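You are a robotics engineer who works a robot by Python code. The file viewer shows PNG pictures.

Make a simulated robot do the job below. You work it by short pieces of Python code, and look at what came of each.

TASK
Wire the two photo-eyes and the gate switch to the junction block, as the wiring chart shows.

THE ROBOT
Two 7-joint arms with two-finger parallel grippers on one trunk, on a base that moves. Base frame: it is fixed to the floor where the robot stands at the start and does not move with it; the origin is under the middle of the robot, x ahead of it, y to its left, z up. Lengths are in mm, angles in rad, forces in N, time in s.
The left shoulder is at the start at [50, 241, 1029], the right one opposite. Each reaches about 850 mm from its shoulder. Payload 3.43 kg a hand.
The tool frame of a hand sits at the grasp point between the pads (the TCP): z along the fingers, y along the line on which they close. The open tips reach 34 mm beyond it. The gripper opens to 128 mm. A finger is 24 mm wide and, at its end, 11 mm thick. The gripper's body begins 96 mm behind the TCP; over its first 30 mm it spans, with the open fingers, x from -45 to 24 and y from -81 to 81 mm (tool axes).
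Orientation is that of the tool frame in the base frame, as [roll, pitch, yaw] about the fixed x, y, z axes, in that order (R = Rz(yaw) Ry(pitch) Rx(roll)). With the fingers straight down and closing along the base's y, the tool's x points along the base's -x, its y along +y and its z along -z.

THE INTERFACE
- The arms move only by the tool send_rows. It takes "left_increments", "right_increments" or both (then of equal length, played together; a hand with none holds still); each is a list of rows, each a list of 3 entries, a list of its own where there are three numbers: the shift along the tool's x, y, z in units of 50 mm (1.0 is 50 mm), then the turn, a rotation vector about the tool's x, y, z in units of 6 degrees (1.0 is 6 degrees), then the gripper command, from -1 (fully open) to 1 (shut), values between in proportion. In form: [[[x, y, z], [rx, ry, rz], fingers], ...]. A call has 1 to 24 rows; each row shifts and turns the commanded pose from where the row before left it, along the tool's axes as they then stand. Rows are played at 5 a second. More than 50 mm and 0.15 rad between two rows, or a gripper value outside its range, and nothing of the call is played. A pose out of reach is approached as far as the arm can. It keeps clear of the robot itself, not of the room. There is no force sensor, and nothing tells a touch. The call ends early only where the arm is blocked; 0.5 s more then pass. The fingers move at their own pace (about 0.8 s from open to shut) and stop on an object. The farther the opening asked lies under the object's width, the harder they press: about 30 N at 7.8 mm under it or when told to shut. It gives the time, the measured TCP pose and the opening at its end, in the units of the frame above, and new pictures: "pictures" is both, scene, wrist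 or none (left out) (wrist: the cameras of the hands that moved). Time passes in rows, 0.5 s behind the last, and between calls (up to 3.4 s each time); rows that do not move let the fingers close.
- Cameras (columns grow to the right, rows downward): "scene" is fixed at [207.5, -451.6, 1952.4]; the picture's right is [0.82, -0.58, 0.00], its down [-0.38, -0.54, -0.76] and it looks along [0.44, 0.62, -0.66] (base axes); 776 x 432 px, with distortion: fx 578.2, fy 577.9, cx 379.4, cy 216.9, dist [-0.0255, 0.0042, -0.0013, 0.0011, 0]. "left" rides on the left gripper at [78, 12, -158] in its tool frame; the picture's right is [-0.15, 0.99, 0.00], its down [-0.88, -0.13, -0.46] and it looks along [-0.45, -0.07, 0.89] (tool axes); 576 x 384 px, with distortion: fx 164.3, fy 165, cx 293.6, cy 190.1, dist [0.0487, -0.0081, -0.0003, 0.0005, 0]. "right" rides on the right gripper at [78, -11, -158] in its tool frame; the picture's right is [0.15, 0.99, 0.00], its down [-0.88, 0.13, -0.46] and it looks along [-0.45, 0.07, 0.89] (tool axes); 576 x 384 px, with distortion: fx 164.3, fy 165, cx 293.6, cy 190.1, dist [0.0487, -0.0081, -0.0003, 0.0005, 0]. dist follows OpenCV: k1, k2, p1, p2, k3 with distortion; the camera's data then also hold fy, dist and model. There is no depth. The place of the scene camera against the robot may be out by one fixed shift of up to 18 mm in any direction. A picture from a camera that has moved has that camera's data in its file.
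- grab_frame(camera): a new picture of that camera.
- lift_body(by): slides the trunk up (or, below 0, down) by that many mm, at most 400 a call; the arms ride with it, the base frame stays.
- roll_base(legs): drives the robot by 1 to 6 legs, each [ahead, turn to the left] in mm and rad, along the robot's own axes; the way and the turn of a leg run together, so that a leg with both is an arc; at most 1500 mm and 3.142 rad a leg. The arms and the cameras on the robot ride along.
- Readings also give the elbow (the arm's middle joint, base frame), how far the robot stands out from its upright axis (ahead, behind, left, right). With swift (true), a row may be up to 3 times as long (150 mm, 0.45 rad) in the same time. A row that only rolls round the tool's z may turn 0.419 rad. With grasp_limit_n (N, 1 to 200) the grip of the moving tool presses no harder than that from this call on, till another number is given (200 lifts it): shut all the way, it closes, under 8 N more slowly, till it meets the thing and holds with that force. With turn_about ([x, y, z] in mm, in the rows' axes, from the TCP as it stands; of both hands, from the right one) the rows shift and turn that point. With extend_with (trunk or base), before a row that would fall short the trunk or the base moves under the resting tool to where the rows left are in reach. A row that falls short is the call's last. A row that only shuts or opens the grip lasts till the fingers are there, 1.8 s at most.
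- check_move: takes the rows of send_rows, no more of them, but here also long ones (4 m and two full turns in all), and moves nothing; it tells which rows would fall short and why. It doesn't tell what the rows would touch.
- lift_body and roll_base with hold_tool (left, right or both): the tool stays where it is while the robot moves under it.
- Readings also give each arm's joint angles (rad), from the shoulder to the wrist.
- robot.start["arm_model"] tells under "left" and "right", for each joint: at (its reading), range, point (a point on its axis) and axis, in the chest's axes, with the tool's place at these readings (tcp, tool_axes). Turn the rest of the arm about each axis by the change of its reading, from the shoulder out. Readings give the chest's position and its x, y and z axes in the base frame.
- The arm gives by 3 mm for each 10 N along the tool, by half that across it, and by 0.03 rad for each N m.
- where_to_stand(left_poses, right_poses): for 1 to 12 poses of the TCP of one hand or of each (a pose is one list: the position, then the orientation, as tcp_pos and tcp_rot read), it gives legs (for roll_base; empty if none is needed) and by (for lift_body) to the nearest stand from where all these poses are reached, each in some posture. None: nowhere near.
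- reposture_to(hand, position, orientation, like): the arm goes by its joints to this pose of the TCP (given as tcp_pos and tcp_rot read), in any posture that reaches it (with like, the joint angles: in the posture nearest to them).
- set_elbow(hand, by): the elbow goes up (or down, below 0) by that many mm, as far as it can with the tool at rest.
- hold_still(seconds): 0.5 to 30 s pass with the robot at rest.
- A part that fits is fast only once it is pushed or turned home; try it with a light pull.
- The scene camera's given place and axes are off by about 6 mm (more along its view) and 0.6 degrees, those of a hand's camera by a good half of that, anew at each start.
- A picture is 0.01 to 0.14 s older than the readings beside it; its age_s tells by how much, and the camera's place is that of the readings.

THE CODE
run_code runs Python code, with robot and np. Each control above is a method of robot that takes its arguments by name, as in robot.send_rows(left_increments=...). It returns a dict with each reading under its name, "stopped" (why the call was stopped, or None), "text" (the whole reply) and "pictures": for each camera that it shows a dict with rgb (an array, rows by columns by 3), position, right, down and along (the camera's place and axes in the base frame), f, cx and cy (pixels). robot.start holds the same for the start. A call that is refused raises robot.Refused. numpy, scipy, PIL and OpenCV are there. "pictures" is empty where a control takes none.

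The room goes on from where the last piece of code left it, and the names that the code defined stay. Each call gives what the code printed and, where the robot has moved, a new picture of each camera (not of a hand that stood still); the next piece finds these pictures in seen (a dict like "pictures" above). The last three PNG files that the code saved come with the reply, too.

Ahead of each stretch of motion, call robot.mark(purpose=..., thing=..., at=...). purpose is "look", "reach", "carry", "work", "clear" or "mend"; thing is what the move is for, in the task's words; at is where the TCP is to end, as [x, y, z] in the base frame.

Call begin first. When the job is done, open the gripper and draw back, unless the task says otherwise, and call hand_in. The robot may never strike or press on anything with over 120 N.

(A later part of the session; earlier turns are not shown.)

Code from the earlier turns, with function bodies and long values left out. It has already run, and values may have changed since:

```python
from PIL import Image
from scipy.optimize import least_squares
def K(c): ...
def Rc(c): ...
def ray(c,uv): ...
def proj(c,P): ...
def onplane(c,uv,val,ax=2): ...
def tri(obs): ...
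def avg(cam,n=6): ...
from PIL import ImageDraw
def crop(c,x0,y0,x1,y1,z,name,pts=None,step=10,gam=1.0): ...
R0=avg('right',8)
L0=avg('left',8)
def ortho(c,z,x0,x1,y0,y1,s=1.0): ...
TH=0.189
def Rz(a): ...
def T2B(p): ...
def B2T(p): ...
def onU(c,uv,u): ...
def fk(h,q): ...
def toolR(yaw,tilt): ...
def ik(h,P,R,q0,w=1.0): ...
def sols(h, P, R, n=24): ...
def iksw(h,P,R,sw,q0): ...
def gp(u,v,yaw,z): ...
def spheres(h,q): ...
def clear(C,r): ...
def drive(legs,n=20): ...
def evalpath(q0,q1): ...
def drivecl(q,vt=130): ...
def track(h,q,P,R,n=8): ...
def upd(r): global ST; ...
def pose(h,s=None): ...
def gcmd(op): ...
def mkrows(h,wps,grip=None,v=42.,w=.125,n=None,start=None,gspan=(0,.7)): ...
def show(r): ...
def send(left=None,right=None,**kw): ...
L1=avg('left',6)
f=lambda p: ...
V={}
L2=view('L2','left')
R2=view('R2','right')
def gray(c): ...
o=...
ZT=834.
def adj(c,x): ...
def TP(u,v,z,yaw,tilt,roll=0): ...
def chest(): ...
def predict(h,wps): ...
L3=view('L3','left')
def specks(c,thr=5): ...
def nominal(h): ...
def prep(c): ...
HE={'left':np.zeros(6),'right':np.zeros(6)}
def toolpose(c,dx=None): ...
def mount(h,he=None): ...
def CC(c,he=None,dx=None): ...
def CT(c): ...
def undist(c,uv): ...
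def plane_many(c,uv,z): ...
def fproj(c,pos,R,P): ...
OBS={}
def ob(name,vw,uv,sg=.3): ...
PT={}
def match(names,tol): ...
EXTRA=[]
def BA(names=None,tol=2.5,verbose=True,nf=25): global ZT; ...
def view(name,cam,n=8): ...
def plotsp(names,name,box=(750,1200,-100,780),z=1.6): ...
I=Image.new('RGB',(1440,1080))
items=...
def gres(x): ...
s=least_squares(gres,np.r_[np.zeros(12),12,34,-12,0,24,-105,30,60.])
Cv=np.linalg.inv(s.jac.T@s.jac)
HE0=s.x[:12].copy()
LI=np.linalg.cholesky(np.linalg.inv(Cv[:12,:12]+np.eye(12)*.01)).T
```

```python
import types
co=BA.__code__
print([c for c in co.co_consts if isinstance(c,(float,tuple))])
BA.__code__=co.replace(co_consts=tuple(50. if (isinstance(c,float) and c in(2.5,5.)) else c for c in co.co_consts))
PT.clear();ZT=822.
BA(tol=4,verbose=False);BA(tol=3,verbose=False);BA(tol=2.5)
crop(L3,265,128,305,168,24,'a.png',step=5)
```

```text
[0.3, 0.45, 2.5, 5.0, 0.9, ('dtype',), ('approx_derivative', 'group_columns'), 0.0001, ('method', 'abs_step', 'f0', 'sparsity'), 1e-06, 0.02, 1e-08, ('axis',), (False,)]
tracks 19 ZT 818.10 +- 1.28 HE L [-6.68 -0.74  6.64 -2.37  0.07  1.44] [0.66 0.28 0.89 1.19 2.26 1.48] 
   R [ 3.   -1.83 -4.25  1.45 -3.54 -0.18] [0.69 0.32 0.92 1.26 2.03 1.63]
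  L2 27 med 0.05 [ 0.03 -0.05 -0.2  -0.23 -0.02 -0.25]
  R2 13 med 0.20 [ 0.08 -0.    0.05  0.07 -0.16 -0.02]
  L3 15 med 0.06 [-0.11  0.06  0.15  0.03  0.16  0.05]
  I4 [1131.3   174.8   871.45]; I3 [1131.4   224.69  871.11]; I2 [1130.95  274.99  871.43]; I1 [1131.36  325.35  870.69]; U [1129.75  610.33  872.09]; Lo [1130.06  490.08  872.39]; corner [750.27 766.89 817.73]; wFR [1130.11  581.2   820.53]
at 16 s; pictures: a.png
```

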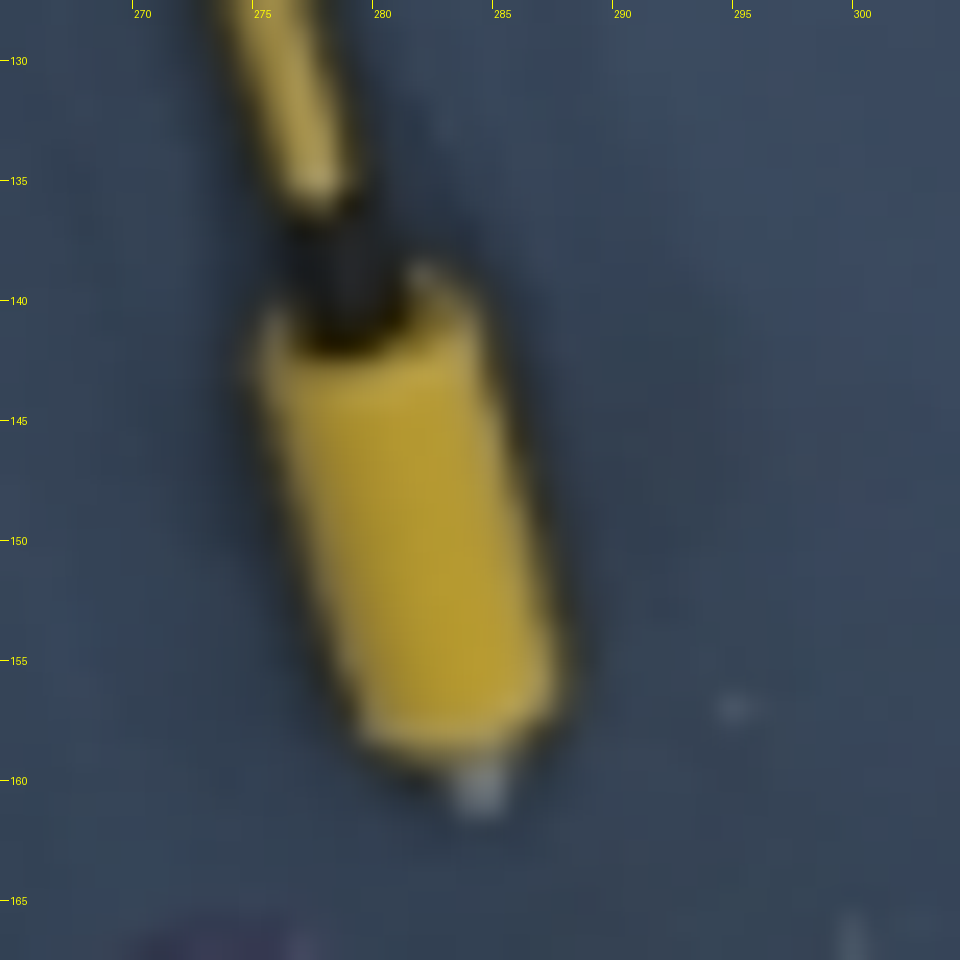

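```python
from scipy.special import ndtr
ANG=np.linspace(0,2*np.pi,40,endpoint=False)
def cylpts(C,a,s0,s1,r):
    e1=np.cross(a,[0.03,0.2,1.]);e1/=np.linalg.norm(e1);e2=np.cross(a,e1)
    ring=r*(np.outer(np.cos(ANG),e1)+np.outer(np.sin(ANG),e2));return np.vstack([C+a*s0+ring,C+a*s1+ring])
from scipy.spatial import ConvexHull
def pj(c,P): return fproj(c,c['position'],Rc(c),np.atleast_2d(P))
def sdist(c,P,X):
    eq=ConvexHull(pj(c,P)).equations;return (X@eq[:,:2].T+eq[:,2]).max(1)
def chroma(c,col):
    f=c['rgb'].astype(float);R,G,B=f[...,0],f[...,1],f[...,2]
    return {'y':(R+G)/2-B,'g':G-(R+B)/2,'p':(R+B)/2-G}[col]
PR,PL,PIN,PINR,BOOT,BOOTR=7.5,32.,9.,2.,9.,4.
def plugres(c,col,C,a,X,r=None,L=None,sg=.8,wt=None):
    r=r or PR;L=L or PL
    al=ndtr(-sdist(c,cylpts(C,a,-L/2,L/2,r),X)/sg)
    y=chroma(c,col)[X[:,1].astype(int),X[:,0].astype(int)]
    Xc=(X-X.mean(0))/10
    A=np.c_[al,1-al,al*Xc[:,0],al*Xc[:,1]];co=np.linalg.lstsq(A,y,rcond=None)[0];return (A@co-y)
def region(c,C,a,pad=4):
    uv=pj(c,cylpts(C,a,-PL/2,PL/2,PR));x0,y0=np.floor(uv.min(0)-pad).astype(int);x1,y1=np.ceil(uv.max(0)+pad).astype(int)
    X=np.stack(np.meshgrid(np.arange(max(x0,0),min(x1,575)),np.arange(max(y0,0),min(y1,383))),-1).reshape(-1,2).astype(float)
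    return X[(sdist(c,cylpts(C,a,-PL/2,PL/2,PR),X)<pad)&(sdist(c,cylpts(C,a,-PL/2-BOOT-12,-PL/2,BOOTR),X)>1.0)]
def axis(yaw,pitch=0): return np.array([np.cos(yaw+TH)*np.cos(pitch),np.sin(yaw+TH)*np.cos(pitch),np.sin(pitch)])
def draw(c,C,a,name=None,z=16,half=22,extra=None,gam=.8,ctr=None):
    m=pj(c,C)[0] if ctr is None else ctr;x0=int(m[0])-half;y0=int(m[1])-half
    I=crop(c,x0,y0,x0+2*half,y0+2*half,z,None,step=5,gam=gam);d=ImageDraw.Draw(I)
    T=lambda uv:[tuple(p) for p in (uv-[x0-.5,y0-.5])*z]
    for P in(cylpts(C,a,-PL/2,PL/2,PR),cylpts(C,a,PL/2,PL/2+PIN,PINR),cylpts(C,a,-PL/2-BOOT,-PL/2,BOOTR)):
        uv=pj(c,P);h=ConvexHull(uv).vertices;d.line(T(uv[np.r_[h,h[0]]]),fill=(255,0,0))
    for P in(extra or []): d.line(T(pj(c,P)),fill=(0,255,255))
    if name: I.save(name)
    return I
def fitlying(cs,col,u,v,yaw,free=False):
    x=np.array([u,v,yaw*30,PR,PL,.8])
    for it in range(3):
        Xs=[region(c,T2B([x[0],x[1],ZT+PR]),axis(x[2]/30),6 if it==0 else 4) for c in cs]
        f=lambda x:np.r_[np.concatenate([plugres(c,col,T2B([x[0],x[1],ZT+PR]),axis(x[2]/30),X,x[3],x[4],x[5]) for c,X in zip(cs,Xs)]),(x[3]-PR)*(.1 if free else 10),(x[4]-PL)*(.1 if free else 10)]
        x=least_squares(f,x,diff_step=None,x_scale=1).x
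    print(col,'u %.2f v %.2f yaw %.3f r %.2f L %.2f blur %.2f'%(x[0],x[1],x[2]/30,x[3],x[4],x[5]));return x[0],x[1],x[2]/30
c3=CC(L3);I=Image.new('RGB',(1408,1408));PP={}
for i,(c,col,uv,yaw) in enumerate(((c3,'y',(281.5,149.5),1.5),(c3,'g',(335,159),1.5),(c3,'p',(450,126),1.5),(L1,'p',(124,212),-1.57))):
    p=B2T(onplane(c,uv,ZT+PR));u,v,yaw=fitlying([c],col,p[0],p[1],yaw,True);PP[i]=(u,v,yaw)
    I.paste(draw(c,T2B([u,v,ZT+PR]),axis(yaw)),(704*(i%2),704*(i//2)))
I.save('a.png')
```

```text
y u 1082.58 v 628.72 yaw 1.555 r 7.12 L 26.87 blur 1.38
g u 994.83 v 669.30 yaw 1.559 r 6.91 L 26.41 blur 1.33
p u 823.51 v 649.35 yaw 1.580 r 7.27 L 27.59 blur 1.30
p u 831.12 v -28.03 yaw -1.576 r 6.91 L 28.60 blur 1.19
at 16 s; pictures: a.png
```

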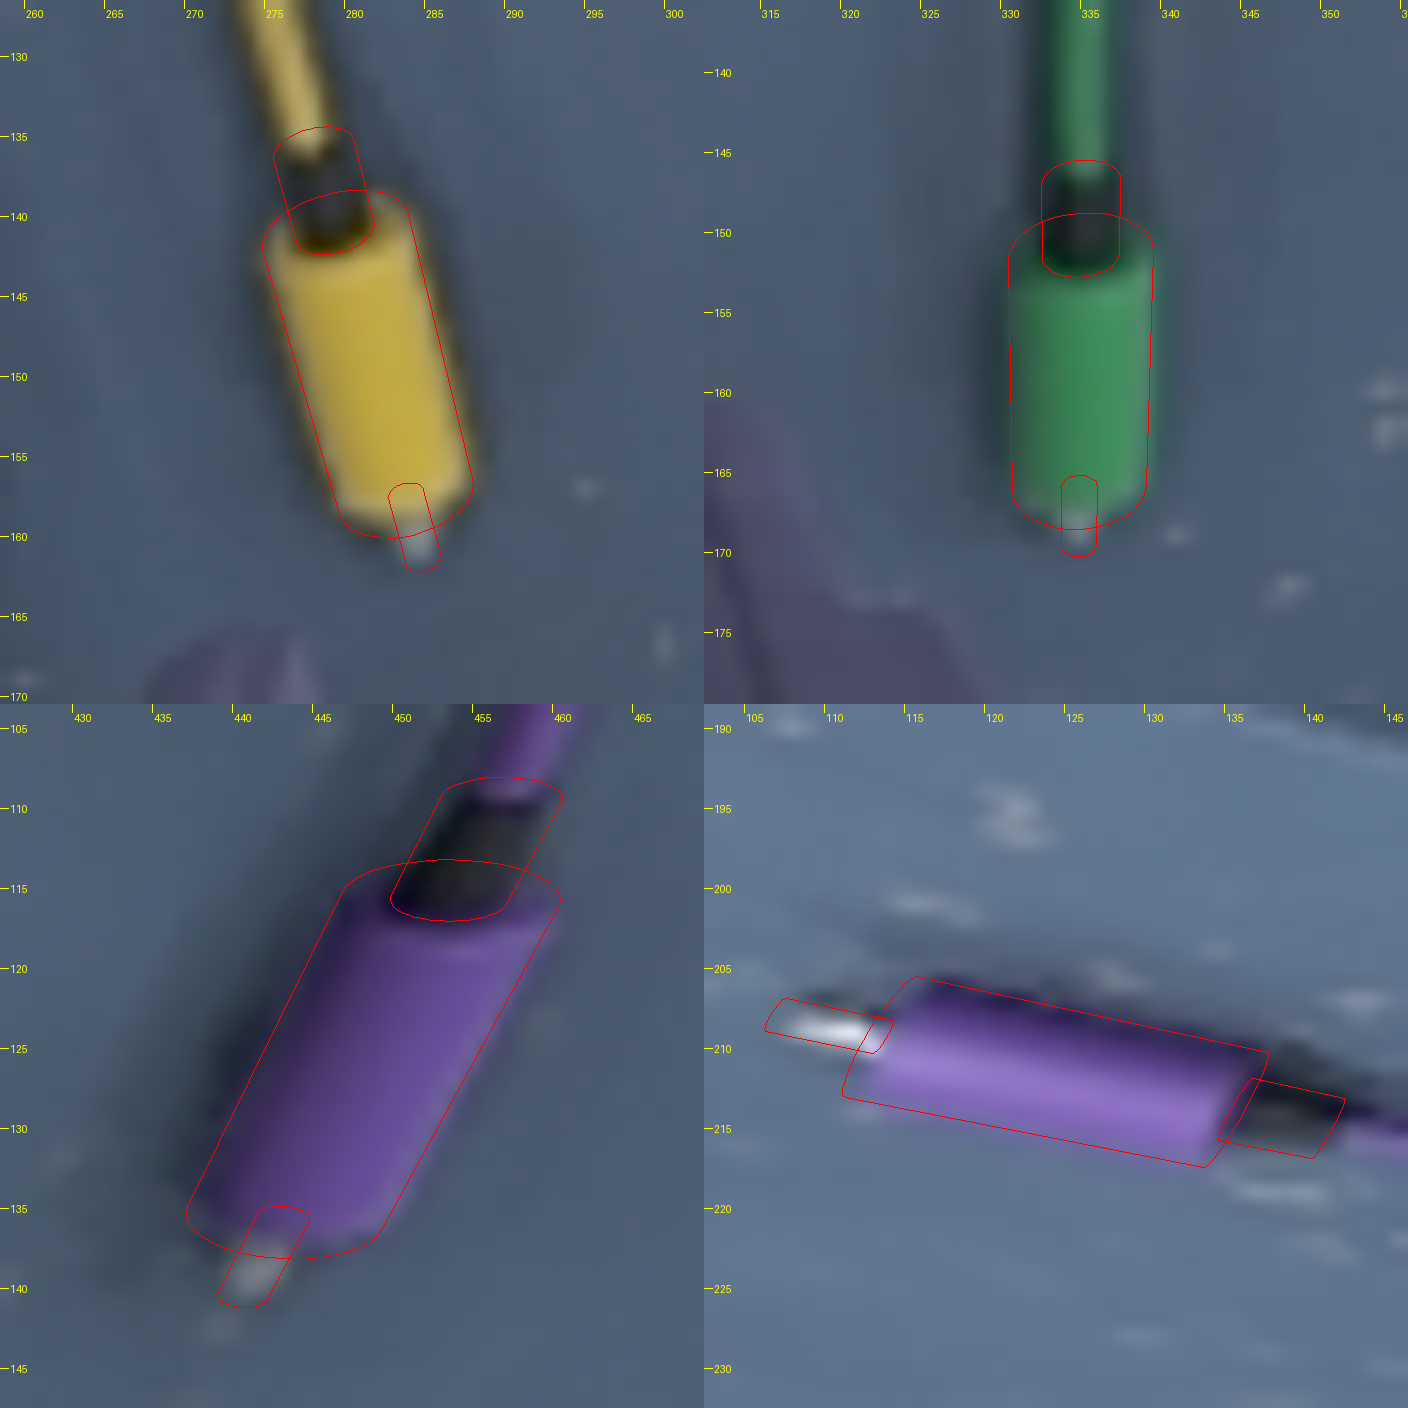

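```python
PR,PL,PIN=7.1,30.,9.
UF=1130.3
print('top of upper eye',onU(c3,(227,176),UF),'lower',onU(c3,(186.5,117.5),UF))
TL=np.radians(17)
def grasp_pose(u,v,yaw,clr=1.,tilt=None,back=2.):
    tilt=TL if tilt is None else tilt
    _,R=TP(0,0,0,yaw,tilt);tip=T2B([u,v,ZT+clr+12*np.sin(tilt)])-back*axis(yaw)
    return tip-34*R[:,2],R
u,v,yaw=fitlying([c3],'y',*PP[0])
P,R=grasp_pose(u,v,yaw,3.5);print(B2T(P))
robot.mark(purpose='reach',thing='yellow lead, left plug',at=P.tolist())
r=send(left=mkrows('left',[(P+[0,0,30],R),(P,R)],v=30))
L4=view('L4','left');BA(verbose=2)
c=CC(L4);u,v,yaw=fitlying([c],'y',u,v,yaw);draw(c,T2B([u,v,ZT+PR]),axis(yaw),'a.png',z=14,half=36)
```

```text
top of upper eye [1130.3   580.76  930.46] lower [1130.3   519.07  931.39]
y u 1082.66 v 628.81 yaw 1.554 r 7.11 L 27.40 blur 1.36
[1082.46  616.87  857.62]
stopped: None | t 17.5
left T [1080.79  617.13  856.6 ] yaw 1.557 tilt 0.293 roll -0.003 open 33.8 elbow [ 789.03  571.03 1155.9 ] q [ 1.72  0.76 -2.09  0.98  1.6  -1.35  1.77]
right T [ 873.97   76.16 1163.  ] yaw 0.005 tilt 0.001 roll 0.001 open 128.0 elbow [ 827.51 -185.88 1263.4 ] q [ 2.01  0.31 -1.22  1.58 -1.1   2.01 -1.69]
tracks 44 ZT 819.05 +- 1.09 HE L [-6.68 -0.77  6.51 -2.61  0.39  1.44] [0.62 0.27 0.88 1.13 1.97 1.45] 
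   R [ 3.   -1.81 -4.36  1.42 -3.43 -0.08] [0.67 0.31 0.92 1.23 1.92 1.63]
  L3 40 med 0.08 [-0.5  -0.35  0.22 -0.04  0.47 -0.  ]
  L4 34 med 0.06 [ 0.35  0.32 -0.17 -0.07 -0.23  0.14]
  I4 [1131.12  174.8   871.68]; I3 [1131.21  224.67  871.35]; I2 [1130.76  274.94  871.66]; I1 [1131.19  325.28  870.91]; U [1129.    609.5   872.77]; Lo [1129.4   489.63  872.93]; corner [750.41 765.84 818.61]; wFR [1129.37  580.48  821.3 ]
y u 1081.80 v 627.83 yaw 1.545 r 7.05 L 27.99 blur 1.53
at 17 s; pictures: scene, left, a.png
```

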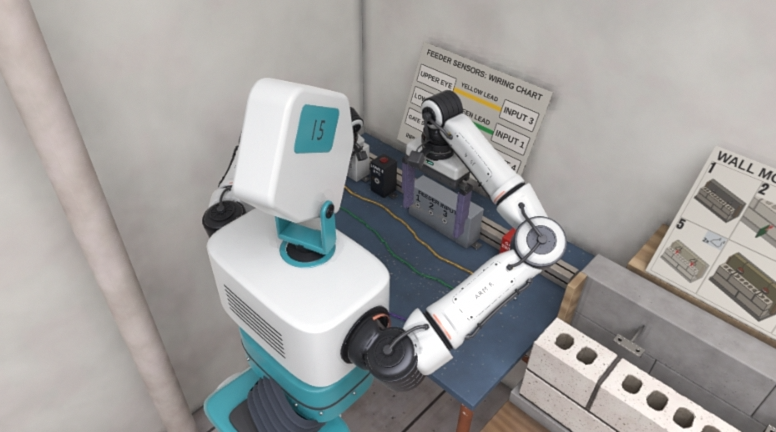

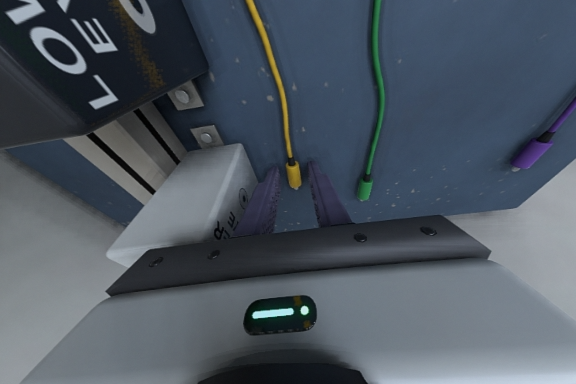

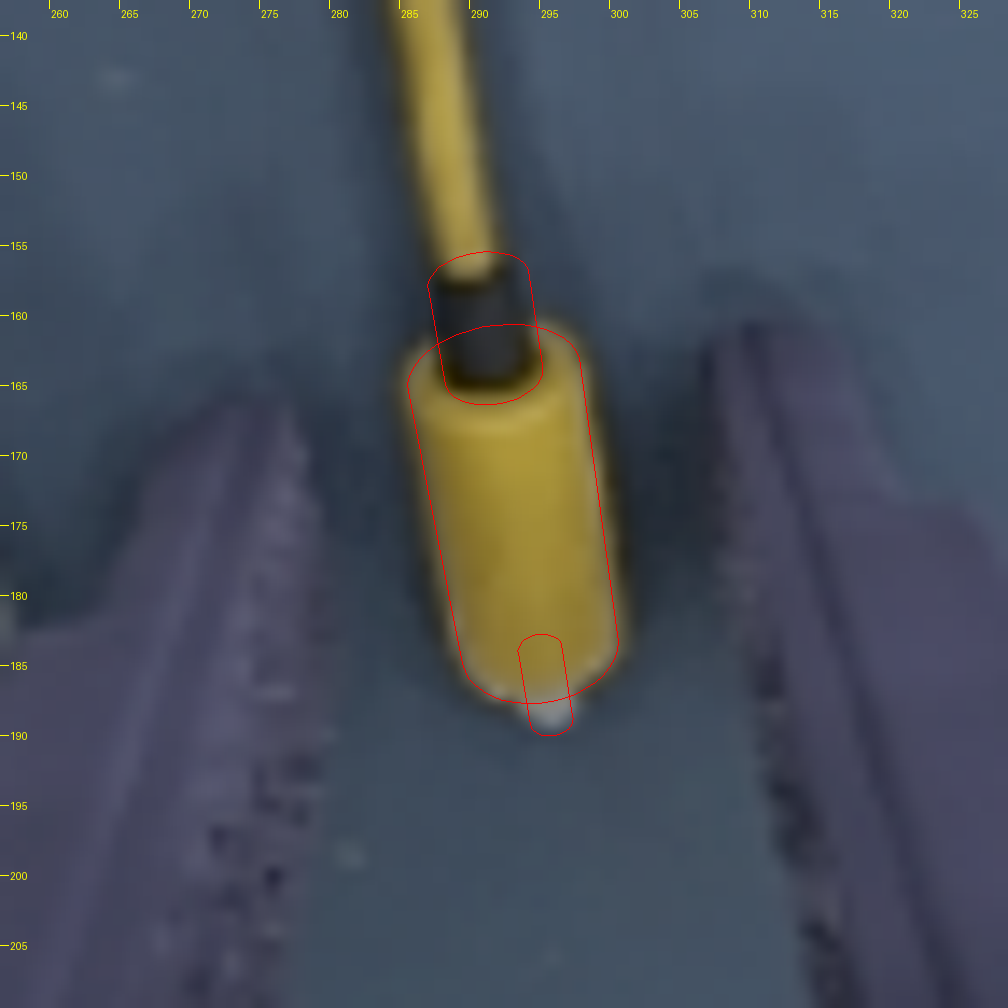

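```python
def intool(c,C,a):
    P,R=toolpose(c);return R.T@(C-P),R.T@a
def rel(h,c,Pt,Rt):
    # target given in the fitted frame -> start pose for mkrows is the fitted pose of the view
    return dict(start=toolpose(c))
C4,a4=intool(L4,T2B([u,v,ZT+PR]),axis(yaw));print(C4,a4)
P,R=grasp_pose(u,v,yaw,1.0);print(B2T(P),B2T(toolpose(L4)[0]))
robot.mark(purpose='reach',thing='yellow lead, left plug (grip)',at=P.tolist())
rows=mkrows('left',[(P,R)],start=toolpose(L4),n=1)+[[[0,0,0],[0,0,0],1.0]]
r=send(left=rows)
L5=view('L5','left');BA(verbose=2)
c=CC(L5);C5,a5=intool(L5,T2B([u,v,ZT+PR]),axis(yaw));print(C5,a5);draw(c,T2B([u,v,ZT+PR]),axis(yaw),'a.png',z=14,half=36)
```

```text
[-1.4   0.15 32.18] [-0.96 -0.01  0.29]
[1081.49  615.89  856.07] [1081.67  617.16  856.54]
stopped: None | t 18.3
left T [1079.84  616.4   855.9 ] yaw 1.545 tilt 0.300 roll 0.002 open 13.6 elbow [ 786.54  571.3  1157.8 ] q [ 1.72  0.75 -2.09  0.98  1.6  -1.35  1.77]
right T [ 873.97   76.16 1163.  ] yaw 0.005 tilt -0.001 roll 0.001 open 128.0 elbow [ 827.51 -185.88 1263.4 ] q [ 2.01  0.31 -1.22  1.58 -1.1   2.01 -1.69]
tracks 54 ZT 818.81 +- 1.04 HE L [-6.52 -0.86  6.5  -2.99 -0.19  0.96] [0.61 0.27 0.88 1.11 1.9  1.44] 
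   R [ 3.11 -1.76 -4.37  1.61 -3.48 -0.09] [0.66 0.31 0.92 1.22 1.89 1.63]
  L4 44 med 0.07 [ 0.1   0.75 -0.37 -0.05 -0.25 -0.1 ]
  L5 43 med 0.07 [ 0.56 -0.77  0.39 -0.03  0.01  0.44]
  I4 [1131.41  174.88  871.28]; I3 [1131.49  224.8   870.95]; I2 [1131.05  275.14  871.24]; I1 [1131.51  325.56  870.45]; U [1128.75  609.74  872.85]; Lo [1129.27  489.99  872.79]; corner [750.13 765.93 818.57]; wFR [1129.17  580.83  821.27]
[-1.81 -0.81 31.88] [-0.96 -0.    0.3 ]
at 18 s; pictures: scene, left, a.png
```

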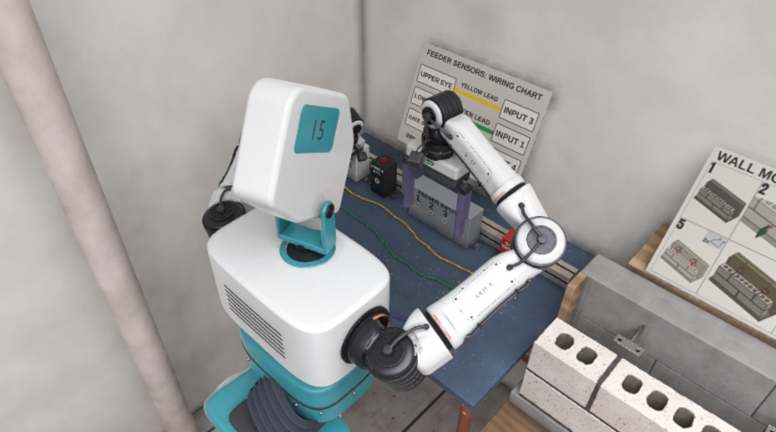

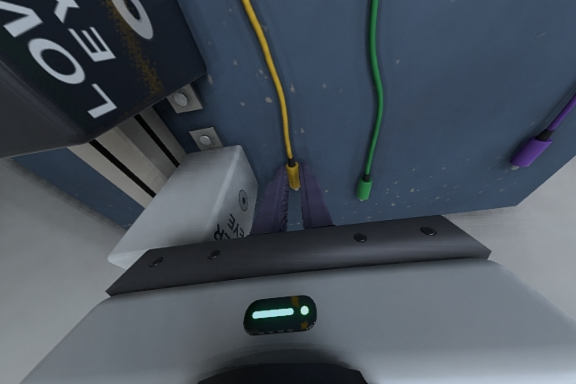

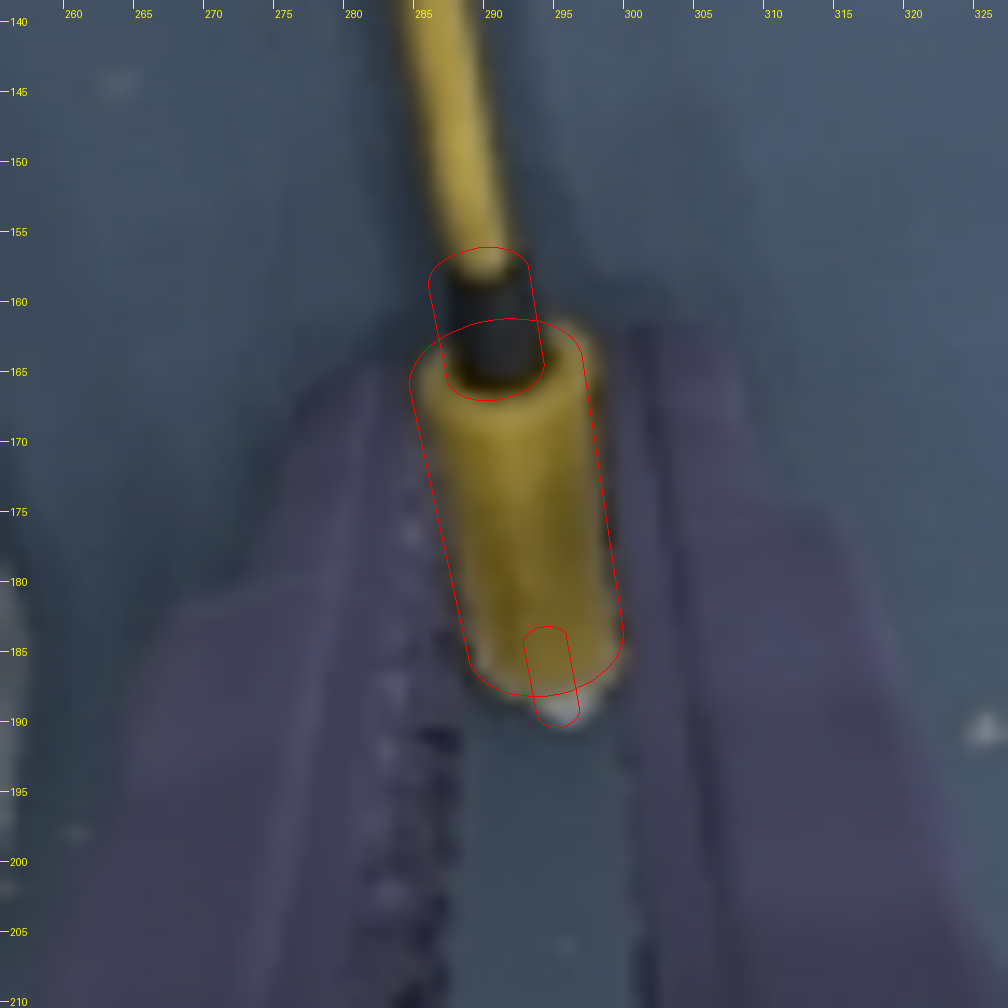

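```python
PR=7.0
HOLD={'left':(np.array([-1.7,0,32.0]),np.array([-np.cos(.297),0,np.sin(.297)]))}
def ins_pose(h,S,gap,yaw=0.,roll=0.):
    C,a=HOLD[h];tilt=np.arctan2(a[2],-a[0]);_,R=TP(0,0,0,yaw,tilt,roll)
    tip=C+a*(PL/2+PIN);return np.array(S)-gap*axis(0)-R@tip,R
P,R=ins_pose('left',PT['U'],14);print(B2T(P))
P0,R0_=toolpose(L5)
w=[(P0+T2B([-4,-3,28]),TP(0,0,0,1.35,TL)[1]),(P+T2B([-6,0,0]),TP(0,0,0,.3,TL)[1]),(P,R)]
predict('left',w)
robot.mark(purpose='carry',thing='yellow lead, left plug to the UPPER EYE socket',at=P.tolist())
r=send(left=mkrows('left',w,start=toolpose(L5),v=25))
L6=view('L6','left');BA(verbose=2,tol=3)
def ring(S,r): return np.array([S+r*(np.cos(t)*T2B([0,1,0])+np.sin(t)*np.array([0,0,1])) for t in np.linspace(0,2*np.pi,40)])
def held(c):
    P,R=toolpose(c);C,a=HOLD[c['cam']];return P+R@C,R@a
def drawheld(c,k,name,z=14,half=36):
    C,a=held(c);return draw(CC(c),C,a,name,z=z,half=half,extra=[ring(PT[k],9.5),ring(PT[k],3)],ctr=pj(CC(c),C+20*a)[0])
drawheld(L6,'U','a.png')
```

```text
[1079.76  609.74  902.95]
  pred [ 1.81  0.83 -2.08  1.13  1.56 -1.35  1.63] 0.0 elbow [ 770.79  589.29 1172.47]
  pred [ 1.86  1.07 -2.02  1.34  1.6  -1.17  0.56] 0.0 elbow [ 713.42  634.36 1170.05]
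  pred [ 1.83  1.07 -1.98  1.27  1.69 -1.15  0.16] 0.0 elbow [ 713.27  635.17 1164.89]
stopped: None | t 21.7
left T [1081.01  609.25  903.9 ] yaw 0.004 tilt 0.297 roll -0.002 open 13.6 elbow [ 715.08  633.13 1166.  ] q [ 1.87  1.07 -2.02  1.26  1.72 -1.14  0.16]
right T [ 873.87   76.18 1163.  ] yaw 0.005 tilt 0.001 roll 0.001 open 128.0 elbow [ 828.8  -185.52 1260.5 ] q [ 2.01  0.31 -1.22  1.57 -1.1   2.02 -1.69]
tracks 68 ZT 819.01 +- 0.84 HE L [-5.83 -0.7   5.85 -2.16 -0.21  1.68] [0.44 0.24 0.8  0.95 1.37 1.31] 
   R [ 3.87 -1.77 -5.04  2.   -4.04  0.41] [0.5  0.3  0.83 1.18 1.71 1.58]
  L5 43 med 0.07 [ 0.67 -0.8   0.4   0.03 -0.02  0.46]
  L6 26 med 0.08 [-0.48 -0.02 -0.15 -0.17  0.24 -0.21]
  I4 [1130.67  174.23  872.18]; I3 [1130.73  224.09  871.91]; I2 [1130.24  274.33  872.29]; I1 [1130.63  324.61  871.61]; U [1128.83  608.77  873.34]; Lo [1129.14  488.98  873.46]; corner [750.22 765.58 818.73]; wFR [1129.21  579.83  821.84]
at 22 s; pictures: scene, left, a.png
```

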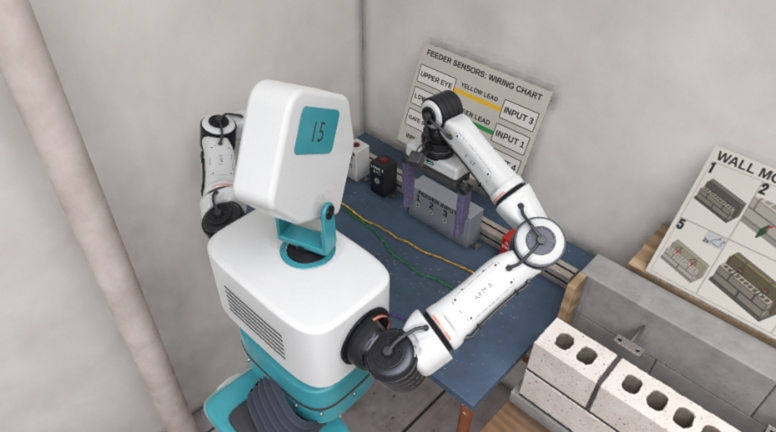

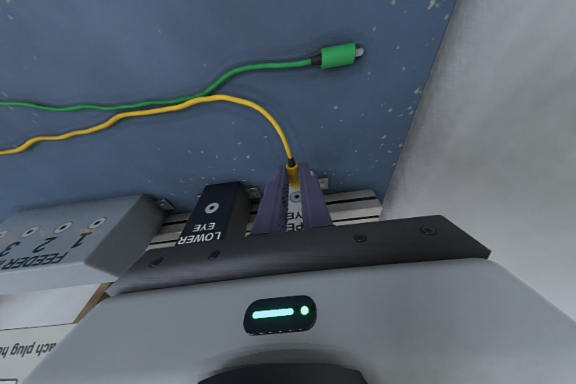

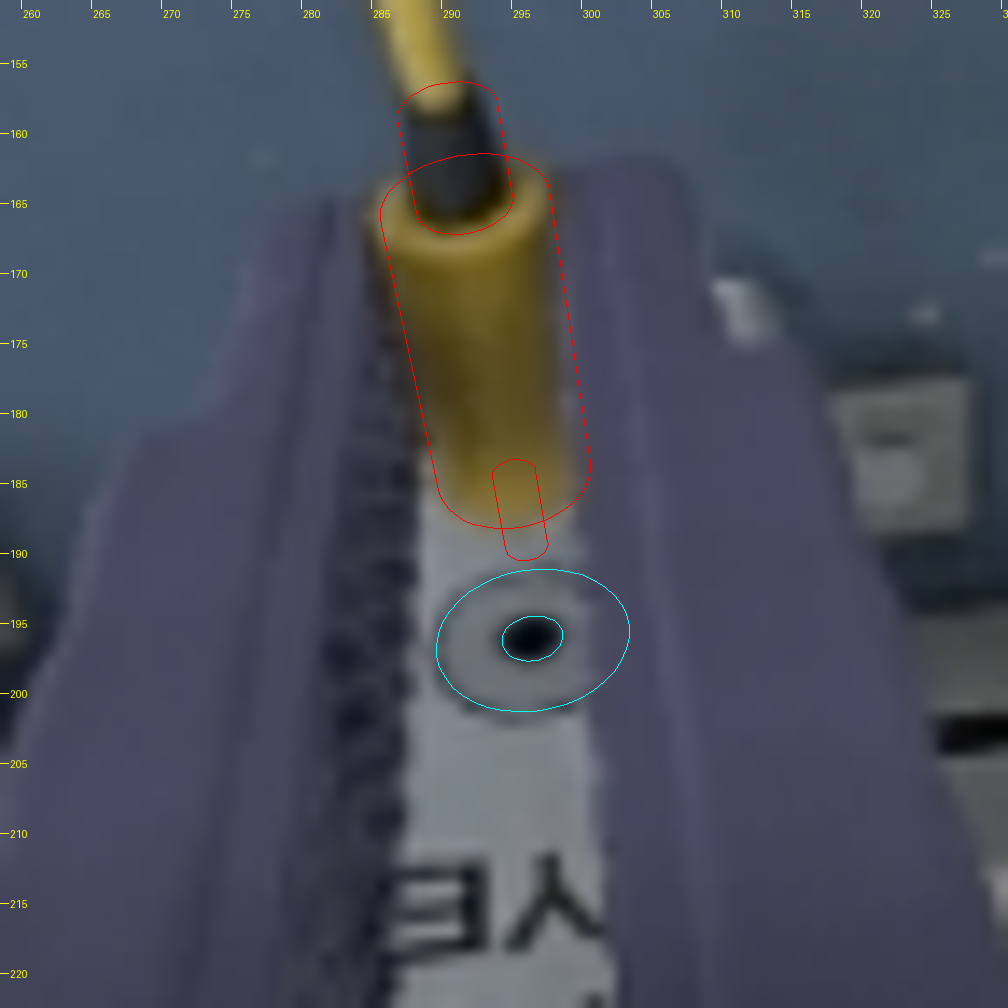

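```python
def hole(c,k,S=None):
    cc=CC(c);S=PT[k] if S is None else S;m=pj(cc,S)[0];g=gray(c)
    for it in range(4):
        x0,y0=int(round(m[0])),int(round(m[1]));W=14
        if x0<W or y0<W or x0>575-W or y0>383-W: return None
        X=np.stack(np.meshgrid(np.arange(x0-W,x0+W+1),np.arange(y0-W,y0+W+1)),-1).reshape(-1,2).astype(float)
        off=m-pj(cc,S)[0];sd=sdist(cc,ring(S,5.),X-off);sd2=sdist(cc,ring(S,7.),X-off);val=g[X[:,1].astype(int),X[:,0].astype(int)]
        rg=(sd>0)&(sd2<0)
        if rg.sum()<3: return None
        bgv=np.median(val[rg]);w=np.clip(bgv*.92-val,0,None)*np.clip(.5-sd,0,1)
        if w.sum()<=0: return None
        m=(X*w[:,None]).sum(0)/w.sum()
    return m,m-pj(cc,S)[0],w.max()/bgv
def addholes(n,ks,sg=.2):
    for k in ks:
        h=hole(V[n],k)
        if h is None: print(n,k,'none');continue
        print(n,k,h[0],h[1],round(h[2],2))
        if np.linalg.norm(h[1])<1.8 and h[2]>.25: ob(k,n,h[0],sg)
addholes('L2',['I1','I2','I3','I4']);addholes('L3',['U','Lo']);addholes('L4',['U']);addholes('L5',['U']);addholes('L6',['U','Lo','I1','I2','I3'])
BA(verbose=2)
def report(c,k):
    C,a=held(c);tip=C+a*(PL/2+PIN);print('tip - socket (u,v,z):',B2T(tip-PT[k]),'axis',B2T(a)*1000)
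u,v,yaw=fitlying([CC(L3),CC(L4)],'y',u,v,yaw)
print(intool(L4,T2B([u,v,ZT+PR]),axis(yaw)),intool(L5,T2B([u,v,ZT+PR]),axis(yaw)))
report(L6,'U')
I=Image.new('RGB',(1400,700));I.paste(drawheld(L5,'U',None,z=14,half=25),(0,0));I.paste(drawheld(L6,'U',None,z=14,half=25),(700,0));I.save('a.png')
```

```text
L2 I1 [213.04 158.27] [0.03 0.24] 0.82
L2 I2 [183.33 140.83] [0.12 0.15] 0.82
L2 I3 [144.69 118.23] [0.19 0.15] 0.87
L2 I4 [93.13 88.08] [ 0.03 -0.02] 0.86
L3 U [246.91 163.68] [0.35 0.16] 0.61
L3 Lo [190.03  53.75] [0.84 0.04] 0.79
L4 U [243.75 198.52] [0.85 0.54] 0.69
L5 U [243.4  200.22] [0.76 0.4 ] 0.64
L6 U [296.43 196.17] [-0.1   0.07] 0.88
L6 Lo [211.38 207.33] [-0.49  0.03] 0.87
L6 I1 [ 96.69 222.45] [-2.82  0.69] 0.78
L6 I2 [ 62.54 226.98] [-2.05  0.5 ] 0.72
L6 I3 [ 29.3  231.34] [-2.65  0.58] 0.7
tracks 69 ZT 818.96 +- 0.83 HE L [-5.78 -0.73  5.83 -2.29 -0.33  1.55] [0.43 0.24 0.8  0.93 1.3  1.3 ] 
   R [ 3.91 -1.76 -5.06  2.02 -4.15  0.34] [0.49 0.3  0.83 1.18 1.68 1.58]
  L5 45 med 0.07 [ 0.69 -0.8   0.42  0.02 -0.06  0.43]
  L6 28 med 0.08 [-0.49 -0.04 -0.19 -0.12  0.25 -0.23]
  I4 [1130.72  174.28  872.07]; I3 [1131.18  224.33  871.49]; I2 [1130.75  274.67  871.88]; I1 [1131.14  325.01  871.48]; U [1127.95  608.68  874.19]; Lo [1128.17  489.05  874.26]; corner [750.11 765.53 818.77]; wFR [1129.17  579.8   821.92]
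y u 1081.85 v 627.63 yaw 1.548 r 7.09 L 27.69 blur 1.44
(array([-0.82,  0.05, 31.98]), array([-0.96, -0.01,  0.29])) (array([-1.68, -0.74, 31.81]), array([-0.96,  0.  ,  0.3 ]))
tip - socket (u,v,z): [-12.22   1.19  -0.26] axis [1000.      2.72    0.47]
at 22 s; pictures: a.png
```

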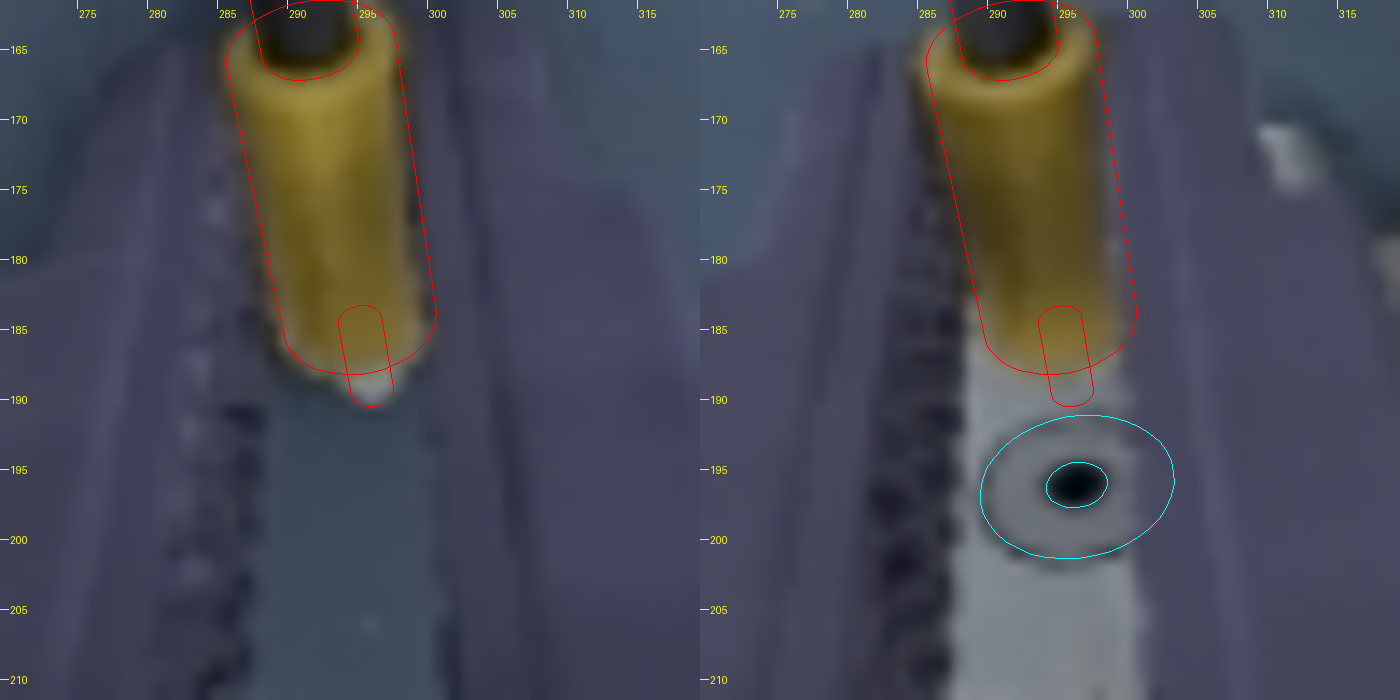

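```python
for k in('I1','I2','I3'): ob(k,'L6',hole(L6,k)[0],.3)
for k in('I1','I2','I3','I4'): ob(k,'R2',o[k][1][1],.8)
PT['I1']=tri([(CC(L2),OBS['I1']['L2'][:2]),(CC(L6),OBS['I1']['L6'][:2])])[0]
PT['I2']=tri([(CC(L2),OBS['I2']['L2'][:2]),(CC(L6),OBS['I2']['L6'][:2])])[0]
PT['I3']=tri([(CC(L2),OBS['I3']['L2'][:2]),(CC(L6),OBS['I3']['L6'][:2])])[0]
BA();BA(verbose=1)
for k in OBS: print(k,{n:np.round(np.array(o_[:2])-pj(CC(V[n]),PT[k])[0],2).tolist() for n,o_ in OBS[k].items()})
u,v,yaw=fitlying([CC(L3),CC(L4)],'y',u,v,yaw)
print(intool(L4,T2B([u,v,ZT+PR]),axis(yaw)),intool(L5,T2B([u,v,ZT+PR]),axis(yaw)))
report(L6,'U')
```

```text
tracks 69 ZT 818.94 +- 0.83 HE L [-5.81 -0.74  5.8  -2.33 -0.17  1.52] [0.43 0.24 0.79 0.93 1.29 1.31] 
   R [ 3.85 -1.75 -5.08  2.09 -3.85  0.34] [0.49 0.3  0.83 1.19 1.74 1.59]
  L2 32 med 0.07 [ 0.09  0.24 -0.03 -0.16 -0.2  -0.06]
  R2 13 med 0.31 [ 0.12 -0.06 -0.01 -0.08 -0.18 -0.05]
  L3 47 med 0.10 [-0.65 -0.06  0.23  0.13  0.47 -0.25]
  L4 46 med 0.07 [ 0.24  0.71 -0.39  0.04 -0.15 -0.11]
  L5 45 med 0.07 [ 0.69 -0.8   0.4   0.03 -0.06  0.43]
  L6 31 med 0.07 [-0.49 -0.02 -0.2  -0.07  0.26 -0.23]
  I4 [1130.61  174.26  872.28]; I3 [1129.09  224.54  873.8 ]; I2 [1128.99  274.46  873.84]; I1 [1128.91  324.28  873.88]; U [1127.96  608.69  874.18]; Lo [1128.19  489.05  874.23]; corner [750.03 765.57 818.71]; wFR [1129.18  579.8   821.9 ]
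tracks 69 ZT 818.94 +- 0.83 HE L [-5.81 -0.74  5.8  -2.33 -0.17  1.52] [0.43 0.24 0.79 0.93 1.29 1.31] 
   R [ 3.85 -1.75 -5.08  2.09 -3.85  0.34] [0.49 0.3  0.83 1.19 1.74 1.59]
  L2 32 med 0.07 [ 0.09  0.24 -0.03 -0.16 -0.2  -0.06]
  R2 13 med 0.31 [ 0.12 -0.06 -0.01 -0.08 -0.18 -0.05]
  L3 47 med 0.10 [-0.65 -0.06  0.23  0.13  0.47 -0.25]
  L4 46 med 0.07 [ 0.24  0.71 -0.39  0.04 -0.15 -0.11]
  L5 45 med 0.07 [ 0.69 -0.8   0.4   0.03 -0.06  0.43]
  L6 31 med 0.07 [-0.49 -0.02 -0.2  -0.07  0.26 -0.23]
  I4 [1130.61  174.26  872.28]; I3 [1129.09  224.54  873.8 ]; I2 [1128.99  274.46  873.84]; I1 [1128.91  324.28  873.88]; U [1127.96  608.69  874.18]; Lo [1128.19  489.05  874.23]; corner [750.03 765.57 818.71]; wFR [1129.18  579.8   821.9 ]
I4 {'L2': [-0.0, 0.0], 'R2': [-0.0, -0.02]}
I3 {'L2': [0.01, -0.01], 'R2': [-0.35, -0.12], 'L6': [0.0, 0.04]}
I2 {'L2': [0.01, -0.0], 'R2': [-0.27, -0.17], 'L6': [0.0, 0.02]}
I1 {'L2': [-0.0, 0.03], 'R2': [-0.41, -0.43], 'L6': [-0.01, -0.03]}
U {'L2': [0.01, -0.14], 'L3': [-0.15, -0.03], 'L4': [0.09, 0.06], 'L5': [0.01, -0.05], 'L6': [0.02, 0.03]}
Lo {'L2': [-0.29, -0.08], 'L3': [0.02, 0.01], 'L6': [-0.01, 0.02]}
corner {'L2': [-0.03, -0.0], 'R2': [-0.36, -0.26], 'L3': [0.15, 0.49]}
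wFR {'L2': [0.24, -0.04], 'L3': [-0.11, -0.02]}
y u 1081.86 v 627.65 yaw 1.548 r 7.09 L 27.69 blur 1.44
(array([-0.84,  0.05, 31.99]), array([-0.96, -0.01,  0.29])) (array([-1.7 , -0.75, 31.82]), array([-0.96,  0.  ,  0.3 ]))
tip - socket (u,v,z): [-12.23   1.19  -0.27] axis [1000.      2.72    0.47]
at 22 s; pictures: none, as the robot has not moved
```

```python
HOLD['left']=(np.array([-1.7,0,31.85]),HOLD['left'][1])
YF=0.002
P,R=ins_pose('left',PT['U'],1.0,YF)
robot.mark(purpose='carry',thing='yellow lead, left plug into the UPPER EYE socket',at=P.tolist())
r=send(left=mkrows('left',[(P-5*axis(0),R),(P,R)],start=toolpose(L6),v=5,n=3))
L7=view('L7','left');addholes('L7',['Lo','I1','I2']);BA(verbose=2);report(L7,'U');drawheld(L7,'U','a.png',z=18,half=28)
```

```text
stopped: None | t 22.8
left T [1090.93  607.35  904.1 ] yaw 0.006 tilt 0.297 roll -0.002 open 13.6 elbow [ 724.6   628.05 1167.6 ] q [ 1.84  1.03 -2.01  1.21  1.74 -1.14  0.14]
right T [ 873.87   76.18 1163.  ] yaw 0.005 tilt 0.001 roll 0.001 open 128.0 elbow [ 828.8  -185.52 1260.5 ] q [ 2.01  0.31 -1.22  1.57 -1.1   2.02 -1.69]
L7 Lo [208.71 202.2 ] [0.03 0.27] 0.88
L7 I1 [ 89.81 217.96] [0.01 0.46] 0.76
L7 I2 [ 54.55 222.61] [0.09 0.52] 0.73
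tracks 90 ZT 818.97 +- 0.81 HE L [-5.82 -0.74  5.78 -2.41 -0.01  1.68] [0.4  0.24 0.78 0.9  1.21 1.29] 
   R [ 3.85 -1.74 -5.09  2.11 -3.82  0.38] [0.47 0.3  0.82 1.18 1.71 1.58]
  L6 52 med 0.08 [-0.56 -0.01 -0.11 -0.04  0.17  0.33]
  L7 47 med 0.08 [ 0.03 -0.01 -0.33  0.15  0.17 -0.92]
  I4 [1130.61  174.25  872.37]; I3 [1129.19  224.51  873.79]; I2 [1129.11  274.45  873.87]; I1 [1128.98  324.28  873.92]; U [1127.99  608.73  874.14]; Lo [1128.25  489.02  874.17]; corner [750.06 765.5  818.8 ]; wFR [1129.16  579.75  821.98]
tip - socket (u,v,z): [-1.71 -0.57 -0.31] axis [999.99   4.3    0.49]
at 23 s; pictures: scene, left, a.png
```

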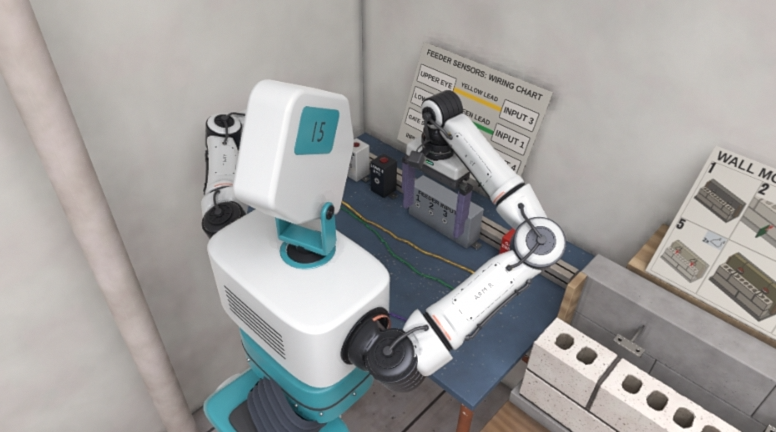

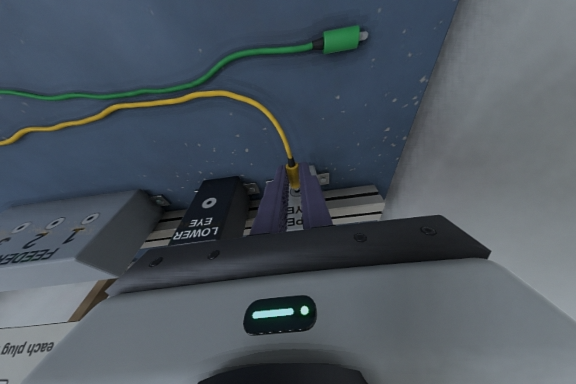

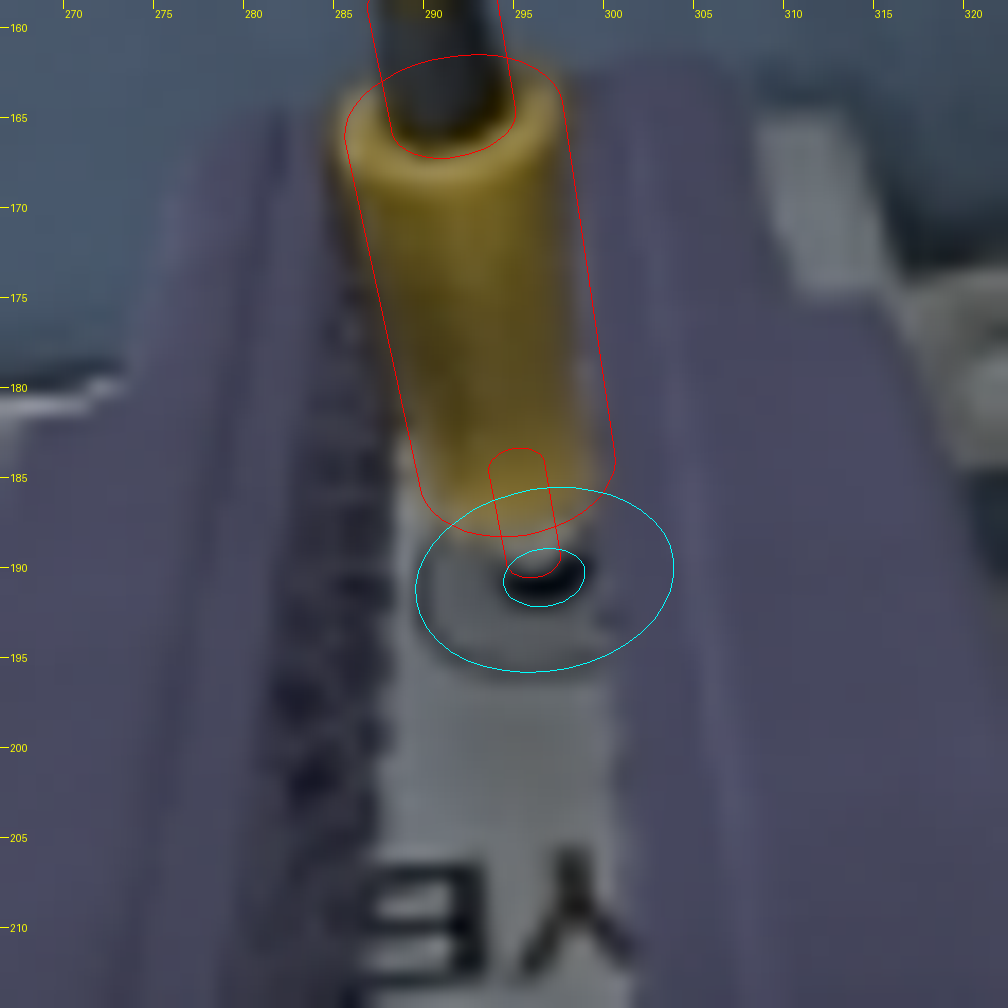

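```python
P,R=ins_pose('left',PT['U'],-6.0,YF);P1,_=ins_pose('left',PT['U'],0.5,YF)
robot.mark(purpose='work',thing='push the yellow plug home in the UPPER EYE socket',at=ins_pose('left',PT['U'],-9,YF)[0].tolist())
r=send(left=mkrows('left',[(P1,R),(P,R)],start=toolpose(L7),v=3,n=3))
L8=view('L8','left');addholes('L8',['Lo','I1','I2']);BA(verbose=2);report(L8,'U');drawheld(L8,'U','a.png',z=18,half=28)
```

```text
stopped: None | t 23.6
left T [1095.59  608.81  904.5 ] yaw 0.001 tilt 0.289 roll -0.002 open 13.6 elbow [ 730.75  619.24 1166.6 ] q [ 1.83  1.   -2.    1.16  1.75 -1.15  0.12]
right T [ 873.56   76.13 1163.1 ] yaw 0.005 tilt 0.001 roll 0.001 open 128.0 elbow [ 828.8  -185.52 1260.5 ] q [ 2.01  0.31 -1.22  1.57 -1.1   2.02 -1.69]
L8 Lo [206.44 199.79] [ 0.12 -0.36] 0.88
L8 I1 [ 85.99 216.  ] [ 0.05 -0.5 ] 0.79
L8 I2 [ 50.37 220.82] [ 0.01 -0.46] 0.71
tracks 92 ZT 818.84 +- 0.80 HE L [-5.87 -0.75  5.77 -2.4   0.15  1.48] [0.39 0.23 0.78 0.88 1.17 1.27] 
   R [ 3.79 -1.75 -5.1   2.06 -3.61  0.27] [0.45 0.3  0.81 1.17 1.69 1.57]
  L7 48 med 0.08 [-0.06  0.05 -0.36  0.34  0.06 -1.  ]
  L8 48 med 0.07 [ 0.27 -0.09  0.18 -0.49  0.18  0.33]
  I4 [1130.46  174.3   872.52]; I3 [1129.25  224.51  873.69]; I2 [1129.11  274.46  873.79]; I1 [1128.97  324.3   873.81]; U [1128.01  608.82  874.05]; Lo [1128.31  489.05  874.05]; corner [749.88 765.64 818.66]; wFR [1129.2   579.84  821.81]
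tip - socket (u,v,z): [ 3.62 -0.14 -0.4 ] axis [999.96   0.99  -8.39]
at 24 s; pictures: scene, left, a.png
```

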